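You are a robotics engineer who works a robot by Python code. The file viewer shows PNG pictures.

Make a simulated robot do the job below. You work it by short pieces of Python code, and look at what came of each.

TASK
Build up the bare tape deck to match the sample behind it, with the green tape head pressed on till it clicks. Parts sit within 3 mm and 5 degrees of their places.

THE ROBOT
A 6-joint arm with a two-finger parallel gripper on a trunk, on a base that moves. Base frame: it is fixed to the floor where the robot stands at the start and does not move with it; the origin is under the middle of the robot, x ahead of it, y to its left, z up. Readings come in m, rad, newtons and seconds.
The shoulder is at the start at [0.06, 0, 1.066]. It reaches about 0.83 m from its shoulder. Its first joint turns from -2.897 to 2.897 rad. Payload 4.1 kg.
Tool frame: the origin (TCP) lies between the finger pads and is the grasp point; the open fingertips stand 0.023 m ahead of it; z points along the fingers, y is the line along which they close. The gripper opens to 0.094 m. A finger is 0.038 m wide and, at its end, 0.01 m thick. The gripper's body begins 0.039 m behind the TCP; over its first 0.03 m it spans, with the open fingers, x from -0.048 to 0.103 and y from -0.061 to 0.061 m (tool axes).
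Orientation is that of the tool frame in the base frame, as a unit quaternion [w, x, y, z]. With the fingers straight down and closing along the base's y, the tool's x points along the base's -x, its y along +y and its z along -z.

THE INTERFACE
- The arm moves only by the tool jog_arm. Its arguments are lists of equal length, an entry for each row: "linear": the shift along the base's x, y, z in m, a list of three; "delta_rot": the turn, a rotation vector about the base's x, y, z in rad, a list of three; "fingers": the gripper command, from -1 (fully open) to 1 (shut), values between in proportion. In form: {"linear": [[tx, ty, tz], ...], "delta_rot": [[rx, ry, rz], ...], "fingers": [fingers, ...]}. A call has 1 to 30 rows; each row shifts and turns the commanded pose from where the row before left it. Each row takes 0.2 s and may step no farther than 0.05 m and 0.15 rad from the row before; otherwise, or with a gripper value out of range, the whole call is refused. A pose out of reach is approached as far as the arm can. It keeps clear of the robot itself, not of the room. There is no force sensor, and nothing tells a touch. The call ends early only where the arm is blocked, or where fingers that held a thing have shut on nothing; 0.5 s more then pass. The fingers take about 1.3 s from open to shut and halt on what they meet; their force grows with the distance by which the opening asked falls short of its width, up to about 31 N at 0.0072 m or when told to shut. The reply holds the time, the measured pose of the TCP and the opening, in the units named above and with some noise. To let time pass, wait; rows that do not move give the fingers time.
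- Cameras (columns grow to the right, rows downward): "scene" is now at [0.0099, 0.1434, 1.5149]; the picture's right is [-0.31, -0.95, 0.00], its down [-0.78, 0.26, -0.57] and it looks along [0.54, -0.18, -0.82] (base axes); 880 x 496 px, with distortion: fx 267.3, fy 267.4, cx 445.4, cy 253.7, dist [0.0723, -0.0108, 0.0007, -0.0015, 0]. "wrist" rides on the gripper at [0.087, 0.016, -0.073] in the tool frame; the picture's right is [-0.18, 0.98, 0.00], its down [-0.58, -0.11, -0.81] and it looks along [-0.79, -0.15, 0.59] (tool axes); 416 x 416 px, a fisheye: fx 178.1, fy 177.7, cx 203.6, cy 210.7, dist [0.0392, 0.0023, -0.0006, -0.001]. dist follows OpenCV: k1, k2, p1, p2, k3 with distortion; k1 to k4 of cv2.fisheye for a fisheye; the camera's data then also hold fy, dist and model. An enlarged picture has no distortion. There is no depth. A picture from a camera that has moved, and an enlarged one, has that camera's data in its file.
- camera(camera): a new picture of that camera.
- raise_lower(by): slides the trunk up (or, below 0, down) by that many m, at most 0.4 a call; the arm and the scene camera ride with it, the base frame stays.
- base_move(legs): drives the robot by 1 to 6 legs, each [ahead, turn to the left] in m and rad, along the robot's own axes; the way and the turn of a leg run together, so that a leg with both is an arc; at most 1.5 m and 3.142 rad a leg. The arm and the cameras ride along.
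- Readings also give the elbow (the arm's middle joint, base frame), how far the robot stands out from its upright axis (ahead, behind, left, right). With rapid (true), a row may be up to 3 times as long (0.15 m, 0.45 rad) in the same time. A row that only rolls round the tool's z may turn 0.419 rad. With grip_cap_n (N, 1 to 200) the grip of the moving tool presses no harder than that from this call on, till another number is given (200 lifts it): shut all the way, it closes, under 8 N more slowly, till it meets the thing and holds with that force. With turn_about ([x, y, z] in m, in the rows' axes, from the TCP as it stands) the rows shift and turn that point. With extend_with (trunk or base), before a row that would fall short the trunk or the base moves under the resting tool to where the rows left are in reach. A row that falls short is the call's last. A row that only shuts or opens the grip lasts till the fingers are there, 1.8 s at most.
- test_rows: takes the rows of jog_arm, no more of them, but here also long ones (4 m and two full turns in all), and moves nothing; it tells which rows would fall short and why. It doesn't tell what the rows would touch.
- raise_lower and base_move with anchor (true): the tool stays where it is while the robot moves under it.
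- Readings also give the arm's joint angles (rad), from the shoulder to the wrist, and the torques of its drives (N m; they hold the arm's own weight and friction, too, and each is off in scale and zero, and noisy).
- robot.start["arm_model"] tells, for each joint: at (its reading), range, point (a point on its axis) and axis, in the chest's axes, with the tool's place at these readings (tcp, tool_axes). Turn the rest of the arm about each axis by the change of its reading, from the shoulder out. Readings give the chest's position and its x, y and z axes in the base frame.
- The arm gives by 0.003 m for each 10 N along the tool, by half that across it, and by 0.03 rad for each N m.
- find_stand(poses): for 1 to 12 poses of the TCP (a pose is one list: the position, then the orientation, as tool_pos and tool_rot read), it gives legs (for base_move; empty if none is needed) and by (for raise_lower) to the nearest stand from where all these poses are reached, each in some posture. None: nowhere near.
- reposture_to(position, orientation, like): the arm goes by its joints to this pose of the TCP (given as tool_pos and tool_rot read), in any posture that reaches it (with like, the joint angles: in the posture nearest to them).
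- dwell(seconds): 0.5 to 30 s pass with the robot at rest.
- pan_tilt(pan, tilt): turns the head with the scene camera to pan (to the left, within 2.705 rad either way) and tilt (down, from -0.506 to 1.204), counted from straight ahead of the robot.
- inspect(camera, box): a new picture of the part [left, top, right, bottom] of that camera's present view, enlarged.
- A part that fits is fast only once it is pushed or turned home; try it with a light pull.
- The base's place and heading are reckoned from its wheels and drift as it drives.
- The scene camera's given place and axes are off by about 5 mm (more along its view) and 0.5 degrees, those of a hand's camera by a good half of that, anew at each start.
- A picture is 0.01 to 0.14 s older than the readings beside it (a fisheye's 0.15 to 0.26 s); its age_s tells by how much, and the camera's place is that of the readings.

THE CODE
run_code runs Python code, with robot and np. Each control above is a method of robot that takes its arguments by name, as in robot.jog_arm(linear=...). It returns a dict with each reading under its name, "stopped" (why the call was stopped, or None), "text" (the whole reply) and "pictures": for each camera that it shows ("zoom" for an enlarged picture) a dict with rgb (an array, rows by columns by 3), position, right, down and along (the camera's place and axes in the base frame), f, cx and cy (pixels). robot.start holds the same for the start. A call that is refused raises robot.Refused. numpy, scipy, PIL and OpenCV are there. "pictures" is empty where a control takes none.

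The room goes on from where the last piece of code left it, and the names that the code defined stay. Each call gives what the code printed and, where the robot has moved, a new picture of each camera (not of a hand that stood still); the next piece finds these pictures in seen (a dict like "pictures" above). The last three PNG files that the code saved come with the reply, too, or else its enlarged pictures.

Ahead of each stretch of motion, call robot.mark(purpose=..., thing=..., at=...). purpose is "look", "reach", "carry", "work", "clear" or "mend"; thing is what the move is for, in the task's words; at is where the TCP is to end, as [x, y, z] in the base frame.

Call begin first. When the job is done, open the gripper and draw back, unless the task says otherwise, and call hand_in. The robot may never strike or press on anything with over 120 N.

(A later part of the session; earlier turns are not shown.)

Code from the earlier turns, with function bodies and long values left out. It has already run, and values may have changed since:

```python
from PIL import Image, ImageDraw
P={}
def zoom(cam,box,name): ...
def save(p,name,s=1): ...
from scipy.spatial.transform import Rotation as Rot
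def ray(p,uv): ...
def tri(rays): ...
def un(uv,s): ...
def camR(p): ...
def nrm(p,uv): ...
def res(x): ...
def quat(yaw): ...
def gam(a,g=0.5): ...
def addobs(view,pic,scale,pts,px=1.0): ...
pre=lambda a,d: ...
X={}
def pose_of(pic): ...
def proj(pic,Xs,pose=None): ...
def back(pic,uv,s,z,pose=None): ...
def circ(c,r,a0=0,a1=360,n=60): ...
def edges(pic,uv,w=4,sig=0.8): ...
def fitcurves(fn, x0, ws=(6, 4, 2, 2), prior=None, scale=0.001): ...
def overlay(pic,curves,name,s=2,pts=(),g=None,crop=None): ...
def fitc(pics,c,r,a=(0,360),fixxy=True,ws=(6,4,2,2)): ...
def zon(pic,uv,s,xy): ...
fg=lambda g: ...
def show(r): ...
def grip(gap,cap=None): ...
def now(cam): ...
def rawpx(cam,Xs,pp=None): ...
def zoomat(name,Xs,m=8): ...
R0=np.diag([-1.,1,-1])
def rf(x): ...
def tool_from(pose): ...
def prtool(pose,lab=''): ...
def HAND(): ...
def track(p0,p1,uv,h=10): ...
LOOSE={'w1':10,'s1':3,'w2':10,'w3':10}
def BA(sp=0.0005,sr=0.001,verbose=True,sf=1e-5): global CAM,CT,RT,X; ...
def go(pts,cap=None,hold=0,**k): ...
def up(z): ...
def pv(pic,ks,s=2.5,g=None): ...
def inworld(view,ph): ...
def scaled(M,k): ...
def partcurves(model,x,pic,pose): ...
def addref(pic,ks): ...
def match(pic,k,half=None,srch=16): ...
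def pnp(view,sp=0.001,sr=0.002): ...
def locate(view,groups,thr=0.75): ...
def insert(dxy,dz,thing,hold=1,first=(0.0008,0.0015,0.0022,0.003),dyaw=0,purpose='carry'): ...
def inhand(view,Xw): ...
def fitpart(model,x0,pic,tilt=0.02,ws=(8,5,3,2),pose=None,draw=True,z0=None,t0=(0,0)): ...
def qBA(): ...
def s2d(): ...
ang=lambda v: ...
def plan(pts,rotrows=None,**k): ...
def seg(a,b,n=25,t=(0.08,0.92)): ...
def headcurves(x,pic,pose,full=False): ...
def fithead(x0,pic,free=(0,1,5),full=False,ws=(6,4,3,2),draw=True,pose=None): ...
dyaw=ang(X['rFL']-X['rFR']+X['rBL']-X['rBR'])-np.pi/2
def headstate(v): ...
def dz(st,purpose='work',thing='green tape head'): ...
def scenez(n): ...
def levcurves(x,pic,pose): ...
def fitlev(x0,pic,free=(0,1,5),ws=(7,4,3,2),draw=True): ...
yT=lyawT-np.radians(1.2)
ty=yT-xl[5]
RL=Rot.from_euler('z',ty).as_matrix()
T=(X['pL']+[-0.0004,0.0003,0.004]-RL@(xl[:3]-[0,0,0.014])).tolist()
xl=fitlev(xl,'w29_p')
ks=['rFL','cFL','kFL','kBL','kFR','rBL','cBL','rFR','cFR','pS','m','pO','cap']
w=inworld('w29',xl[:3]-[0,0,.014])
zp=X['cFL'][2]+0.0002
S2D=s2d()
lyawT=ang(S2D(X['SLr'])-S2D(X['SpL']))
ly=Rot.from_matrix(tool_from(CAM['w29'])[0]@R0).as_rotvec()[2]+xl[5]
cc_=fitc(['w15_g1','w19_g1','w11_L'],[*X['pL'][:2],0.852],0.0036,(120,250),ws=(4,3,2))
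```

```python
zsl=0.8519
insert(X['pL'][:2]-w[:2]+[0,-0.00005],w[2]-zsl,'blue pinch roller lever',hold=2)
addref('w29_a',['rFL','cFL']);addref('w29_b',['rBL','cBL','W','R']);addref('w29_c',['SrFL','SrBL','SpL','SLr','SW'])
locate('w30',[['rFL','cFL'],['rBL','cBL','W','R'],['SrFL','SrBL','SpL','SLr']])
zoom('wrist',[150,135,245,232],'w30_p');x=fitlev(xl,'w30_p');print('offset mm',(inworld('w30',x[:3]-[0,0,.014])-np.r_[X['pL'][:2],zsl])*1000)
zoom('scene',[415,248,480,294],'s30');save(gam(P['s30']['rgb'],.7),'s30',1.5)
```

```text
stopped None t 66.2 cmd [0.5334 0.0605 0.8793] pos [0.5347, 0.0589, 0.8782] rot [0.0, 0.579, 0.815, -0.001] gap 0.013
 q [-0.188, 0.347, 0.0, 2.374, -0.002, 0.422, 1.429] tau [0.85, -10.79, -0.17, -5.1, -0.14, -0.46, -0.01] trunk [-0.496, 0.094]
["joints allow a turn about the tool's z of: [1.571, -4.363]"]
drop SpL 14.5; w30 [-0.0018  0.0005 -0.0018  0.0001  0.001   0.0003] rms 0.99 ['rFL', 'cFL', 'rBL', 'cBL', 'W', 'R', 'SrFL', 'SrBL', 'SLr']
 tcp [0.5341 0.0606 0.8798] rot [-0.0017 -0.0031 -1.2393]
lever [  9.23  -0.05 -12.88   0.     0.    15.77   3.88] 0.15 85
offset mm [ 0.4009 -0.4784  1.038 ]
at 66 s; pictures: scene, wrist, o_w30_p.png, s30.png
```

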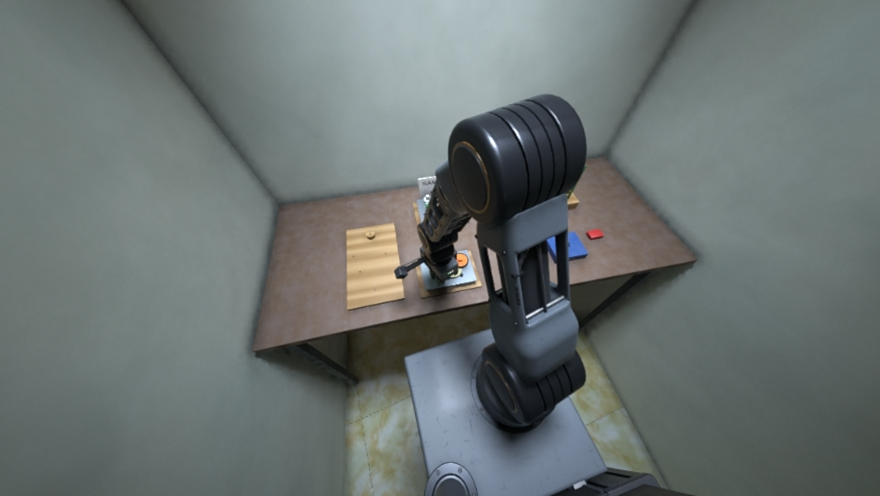

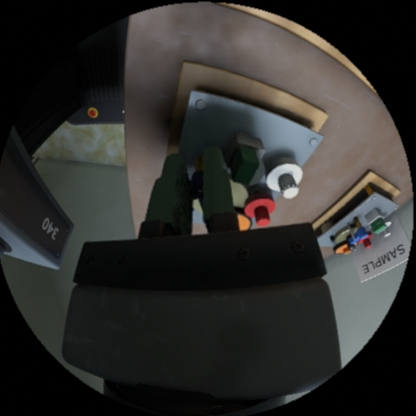

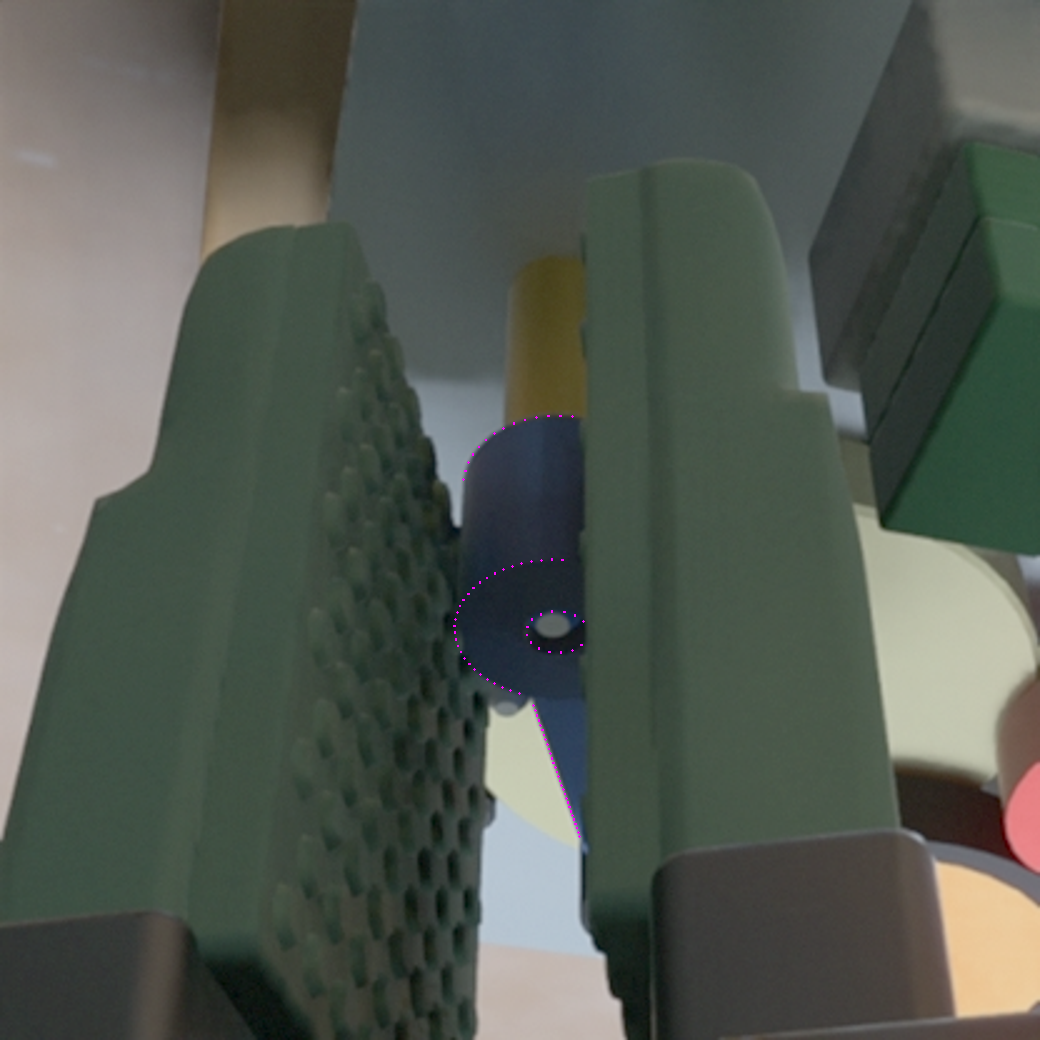

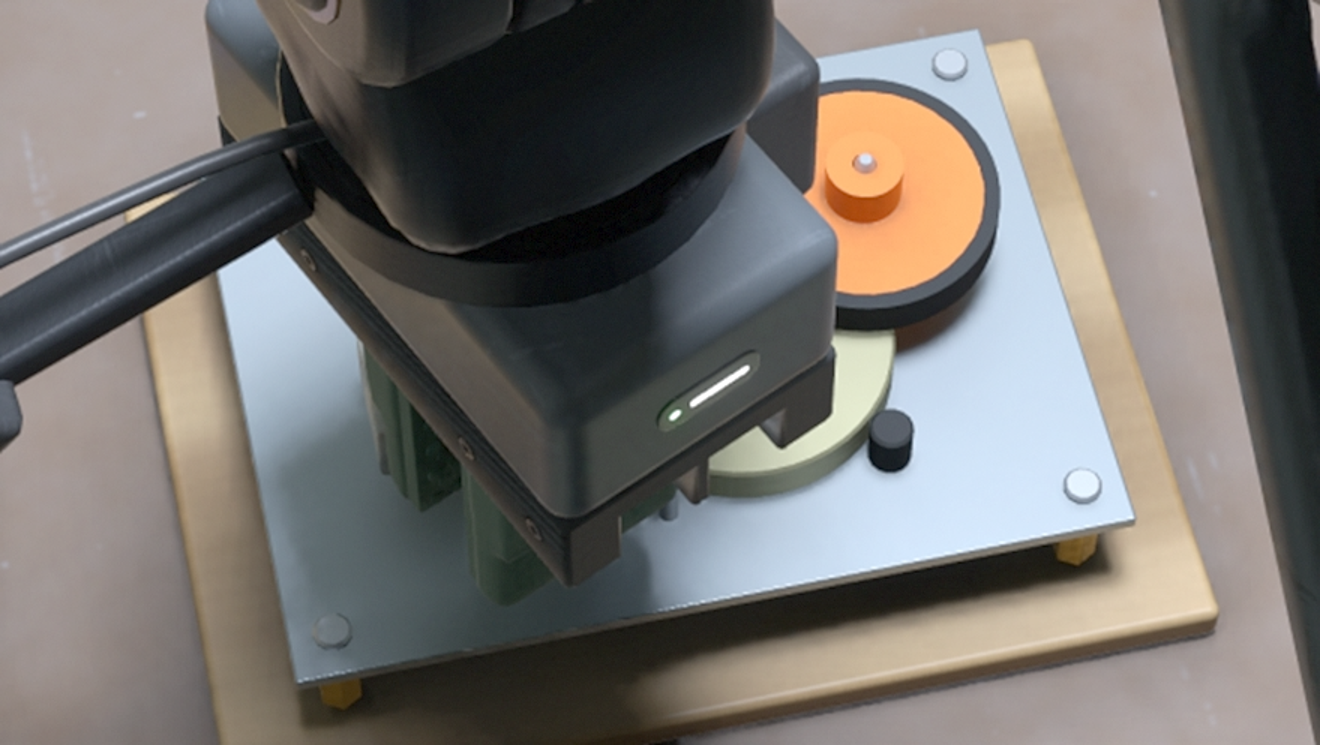

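```python
dz([-0.0013],purpose='carry',thing='blue pinch roller lever')
T=[0.54,0.135,1.08]
robot.mark(purpose='clear',thing='blue pinch roller lever',at=T)
r=grip(0.0182)
r=go([up(0.96),T],gap=0.094,gspan=(0.22,0.8),v=0.034,rad=0.04,hold=1)
zoom('scene',[410,248,486,294],'s31_deck');save(P['s31_deck'],'s31_deck',1.5)
zoom('scene',[412,188,472,228],'s31_samp');save(P['s31_samp'],'s31_samp',1.5)
zoomat('w31_d',[X[k] for k in('cFL','cFR','cBL','cBR')],4);pv('w31_d',['rFL','rFR','rBL','rBR','pL','pS','pO','cap','W','R'])
```

```text
stopped None t 66.7 cmd [0.5334 0.0605 0.878 ] pos [0.5344, 0.0593, 0.877] rot [0.001, 0.58, 0.815, 0.0] gap 0.013
 q [-0.19, 0.347, 0.0, 2.375, -0.005, 0.417, 1.433] tau [0.06, -10.98, -0.18, -3.97, -0.01, -0.05, -0.04] trunk [-0.496, 0.094]
["joints allow a turn about the tool's z of: [1.571, -4.363]"]
stopped None t 67.6 cmd [0.5334 0.0605 0.878 ] pos [0.5352, 0.06, 0.8787] rot [0.001, 0.58, 0.815, 0.0] gap 0.0177
 q [-0.192, 0.351, 0.0, 2.374, -0.005, 0.415, 1.435] tau [0.56, -11.05, -0.1, -3.93, 0.07, -0.03, -0.02] trunk [-0.496, 0.094]
["joints allow a turn about the tool's z of: [1.571, -4.363]"]
stopped None t 70.0 cmd [0.54  0.135 1.08 ] pos [0.5409, 0.1361, 1.0796] rot [-0.001, 0.579, 0.815, -0.001] gap 0.0941
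 q [-0.405, -0.038, 0.0, 2.087, 0.0, 1.093, 1.642] tau [0.8, -8.57, -0.2, -7.15, 0.09, 0.02, -0.02] trunk [-0.496, 0.094]
["joints allow a turn about the tool's z of: [1.222, -4.538]"]
w31_d {'rFL': (293.9, 175.5), 'rFR': (175.3, 890.4), 'rBL': (868.2, 334.7), 'rBR': (603.6, 975.5), 'pL': (299.3, 595.0), 'pS': (283.5, 667.0), 'pO': (476.4, 934.8), 'cap': (409.5, 815.8), 'W': (714.1, 600.2), 'R': (628.6, 816.2)}
at 70 s; pictures: scene, wrist, s31_deck.png, s31_samp.png, w31_d.png
```

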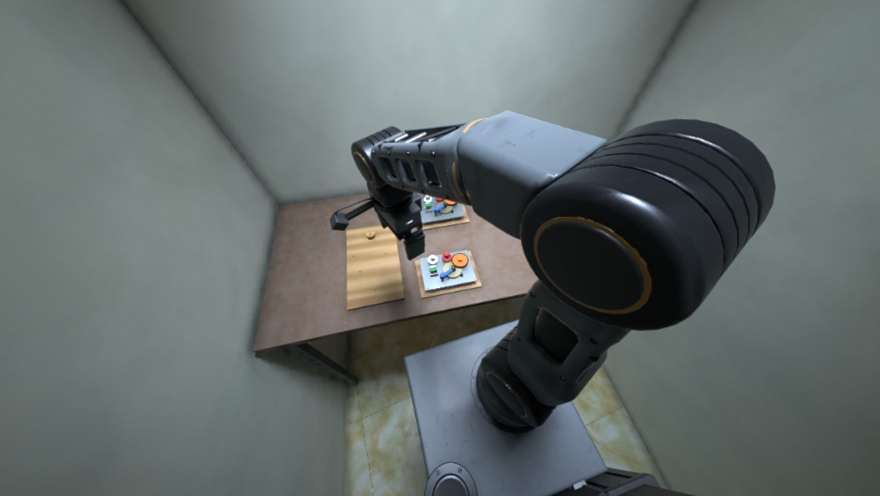

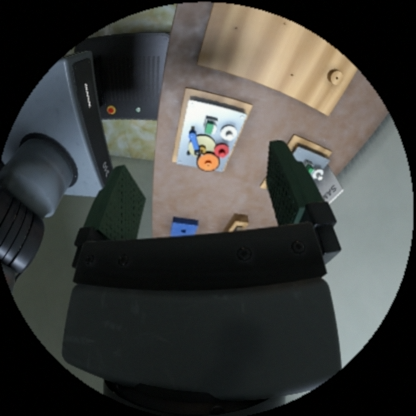

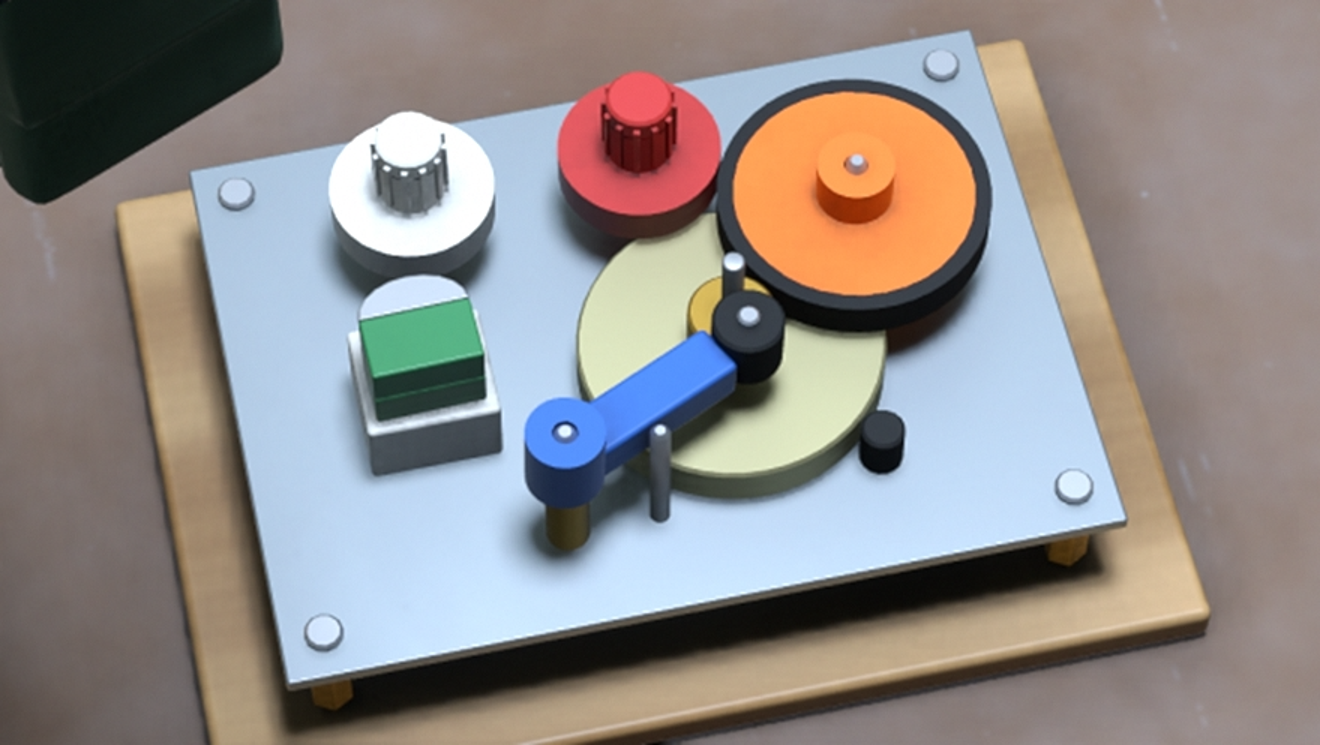

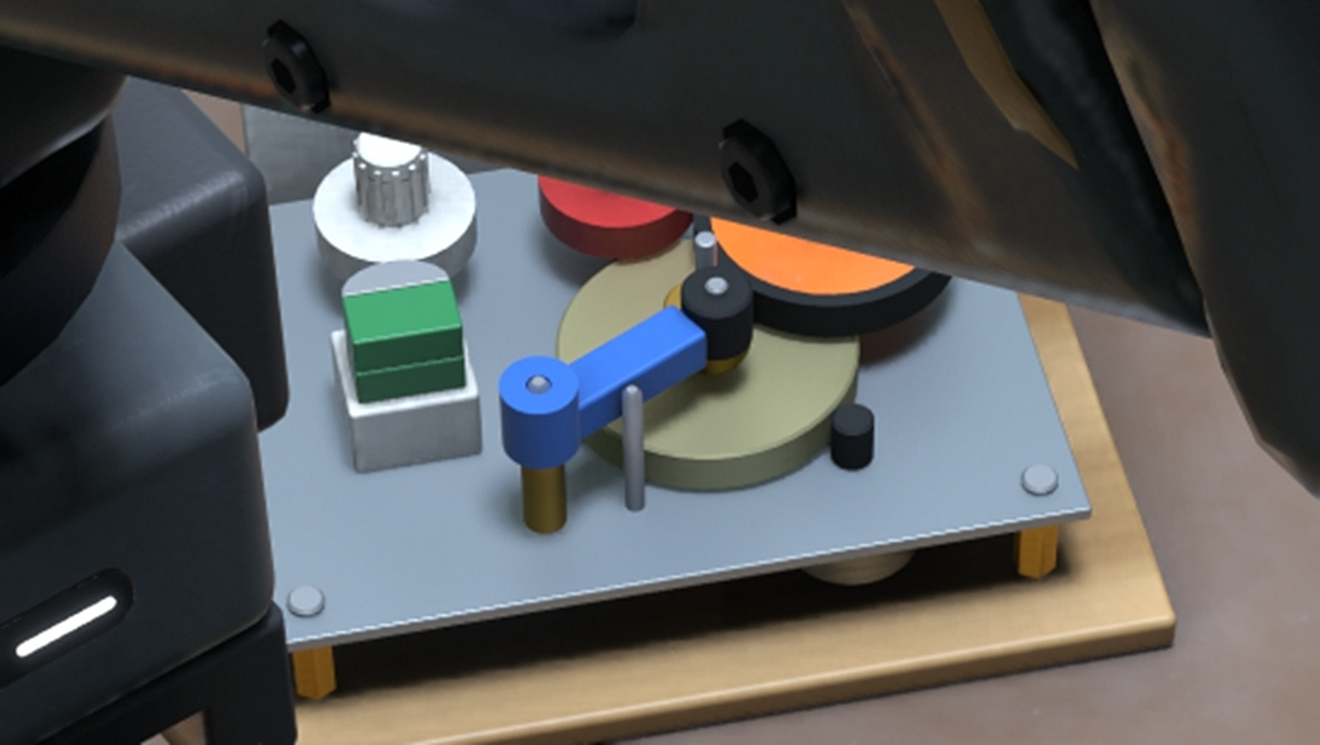

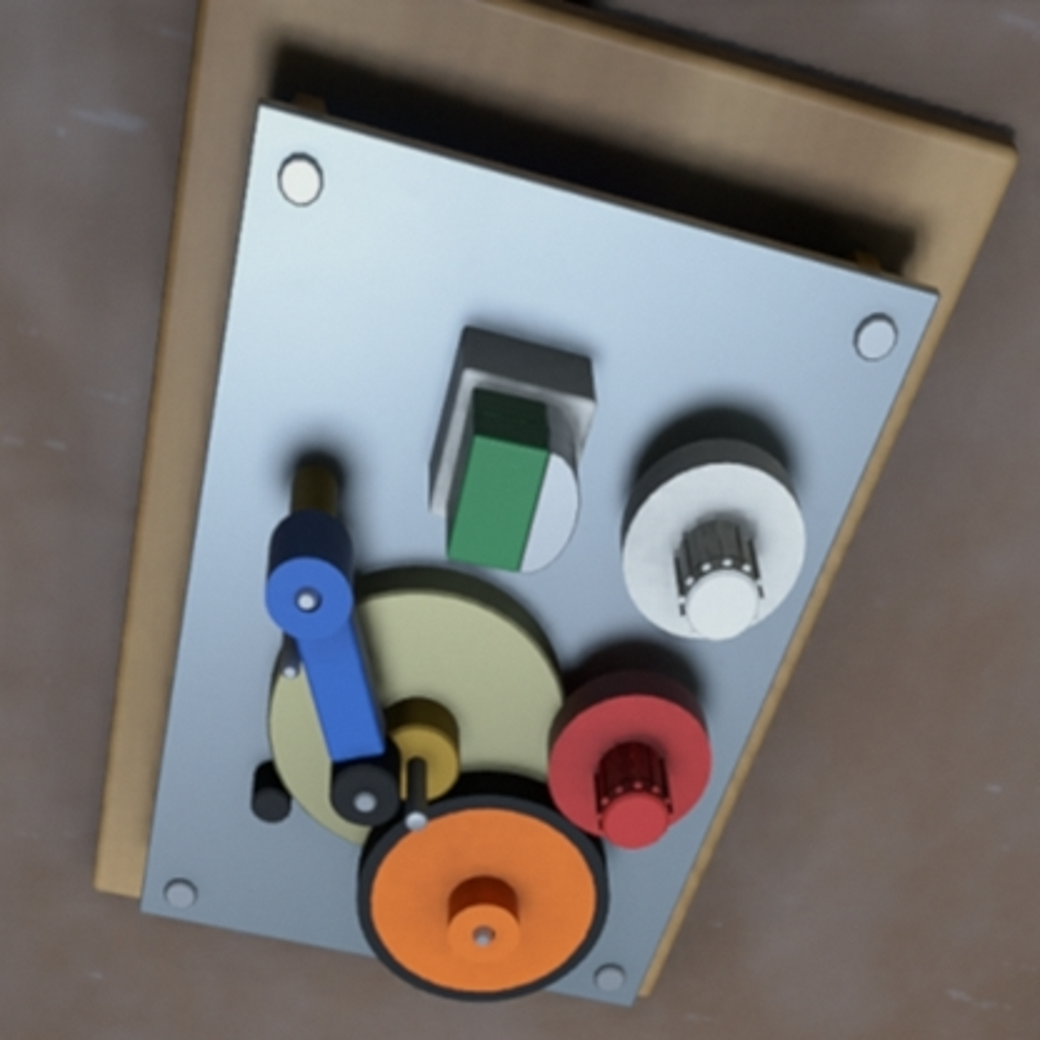

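```python
addobs('s31','s31_deck',1.5,dict(rBL=(236.5,192),rBR=(941,64),rFL=(324,632),rFR=(1074,486),cBL=(191,172),cBR=(970,31),cFL=(288,685),cFR=(1126,520),pO=(856.5,160),pL=(565,431),pS=(660,430),cap=(734,261),Lr=(749,315),W=(408,139),R=(639,97),gFL=(371,377),gFR=(482,356),gBR=(468,298),gBL=(360,320)))
addobs('w31','w31_d',2.5,dict(rFL=(300,181),rFR=(179,895),rBL=(876,338),rBR=(609,979),cFL=(259,106),cBL=(939,294),cFR=(141,911),cBR=(633,1006),pL=(307,600),pS=(290,672),pO=(483,938),cap=(415.5,821),Lr=(365,802),W=(721,606),R=(635,821),gFL=(474,434),gFR=(447,559),gBR=(521,571),gBL=(550,450)))
LOOSE['w31']=6;qBA();S2D=s2d()
for k in ('cap','Lr','W','R','gFL','gFR','gBL','gBR'): print(k,np.round((X[k]-S2D(X['S'+k]))*1000,2))
print('lever angle diff',np.degrees(ang(X['Lr']-X['pL'])-ang(S2D(X['SLr'])-S2D(X['SpL']))))
print('head angle diff',np.degrees(ang(X['gFL']-X['gFR']+X['gBL']-X['gBR'])-np.pi/2-dyaw))
pp=['s31_deck','w31_d']
for nm,c,r_,a in (('idler',[*X['pO'][:2],0.851],0.022,(0,360)),('white',X['W']-[0,0,.0155],0.015,(40,240)),('red',X['R']-[0,0,.0155],0.015,(40,240)),('lever hub',[*X['pL'][:2],0.866],0.007,(0,250))):
    x,m,n=fitcurves(lambda x:sum([partcurves([(0,r_,*a)],x,p,pose_of(p)) for p in pp],[]),np.r_[c,0,0],(3,2,1.5));print(nm,x[:3],'tilt deg',np.degrees(x[3:5]).round(1),round(m,2))
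a=Image.fromarray(robot.camera(camera='scene')['pictures']['scene']['rgb'])
zoom('wrist',[160,205,260,240],'w31_o');save(P['w31_o'],'w31_o',1.5)
```

```text
cost 303.34478761011957 n 1096 rms 0.6792568052017819
odo [0.0017 0.0008 0.0005] f [0. 0.] [0. 0.] fing [ 0.0009 -0.0009] CT [ 0.079   0.0184 -0.0694] deck 0.15103182114786076 0.10920209069766447
turn 0.017378222070830927 resid [0.3132 0.344  0.1621]
cap [-0.17  0.29 -0.09]
Lr [-0.53 -0.42 -0.98]
W [ 0.49 -0.15  0.06]
R [ 0.09 -0.02  0.12]
gFL [0.09 0.09 0.38]
gFR [ 0.35 -0.11 -0.04]
gBL [ 0.18  0.46 -0.56]
gBR [ 1.22  0.47 -1.  ]
lever angle diff -0.9593738608237965
head angle diff 2.2882664603124794
idler [ 0.5771 -0.0148  0.8512] tilt deg [-0.3 -0.1] 0.11
white [0.6029 0.0613 0.8512] tilt deg [ 0.2 -0.7] 0.09
red [0.5985 0.0192 0.8511] tilt deg [-0.2  0.8] 0.1
lever hub [0.537  0.0522 0.866 ] tilt deg [-0.  -0.5] 0.08
at 70 s; pictures: w31_o.png
```

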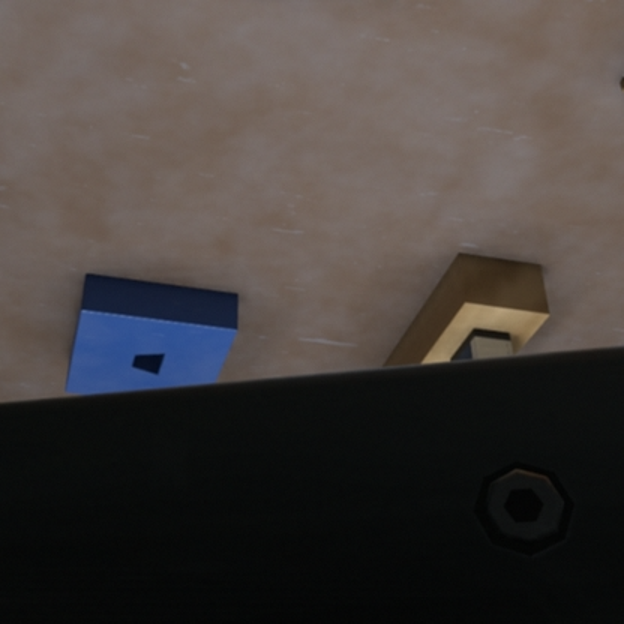

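Request:
hand_in()

```text
Handed in.
```

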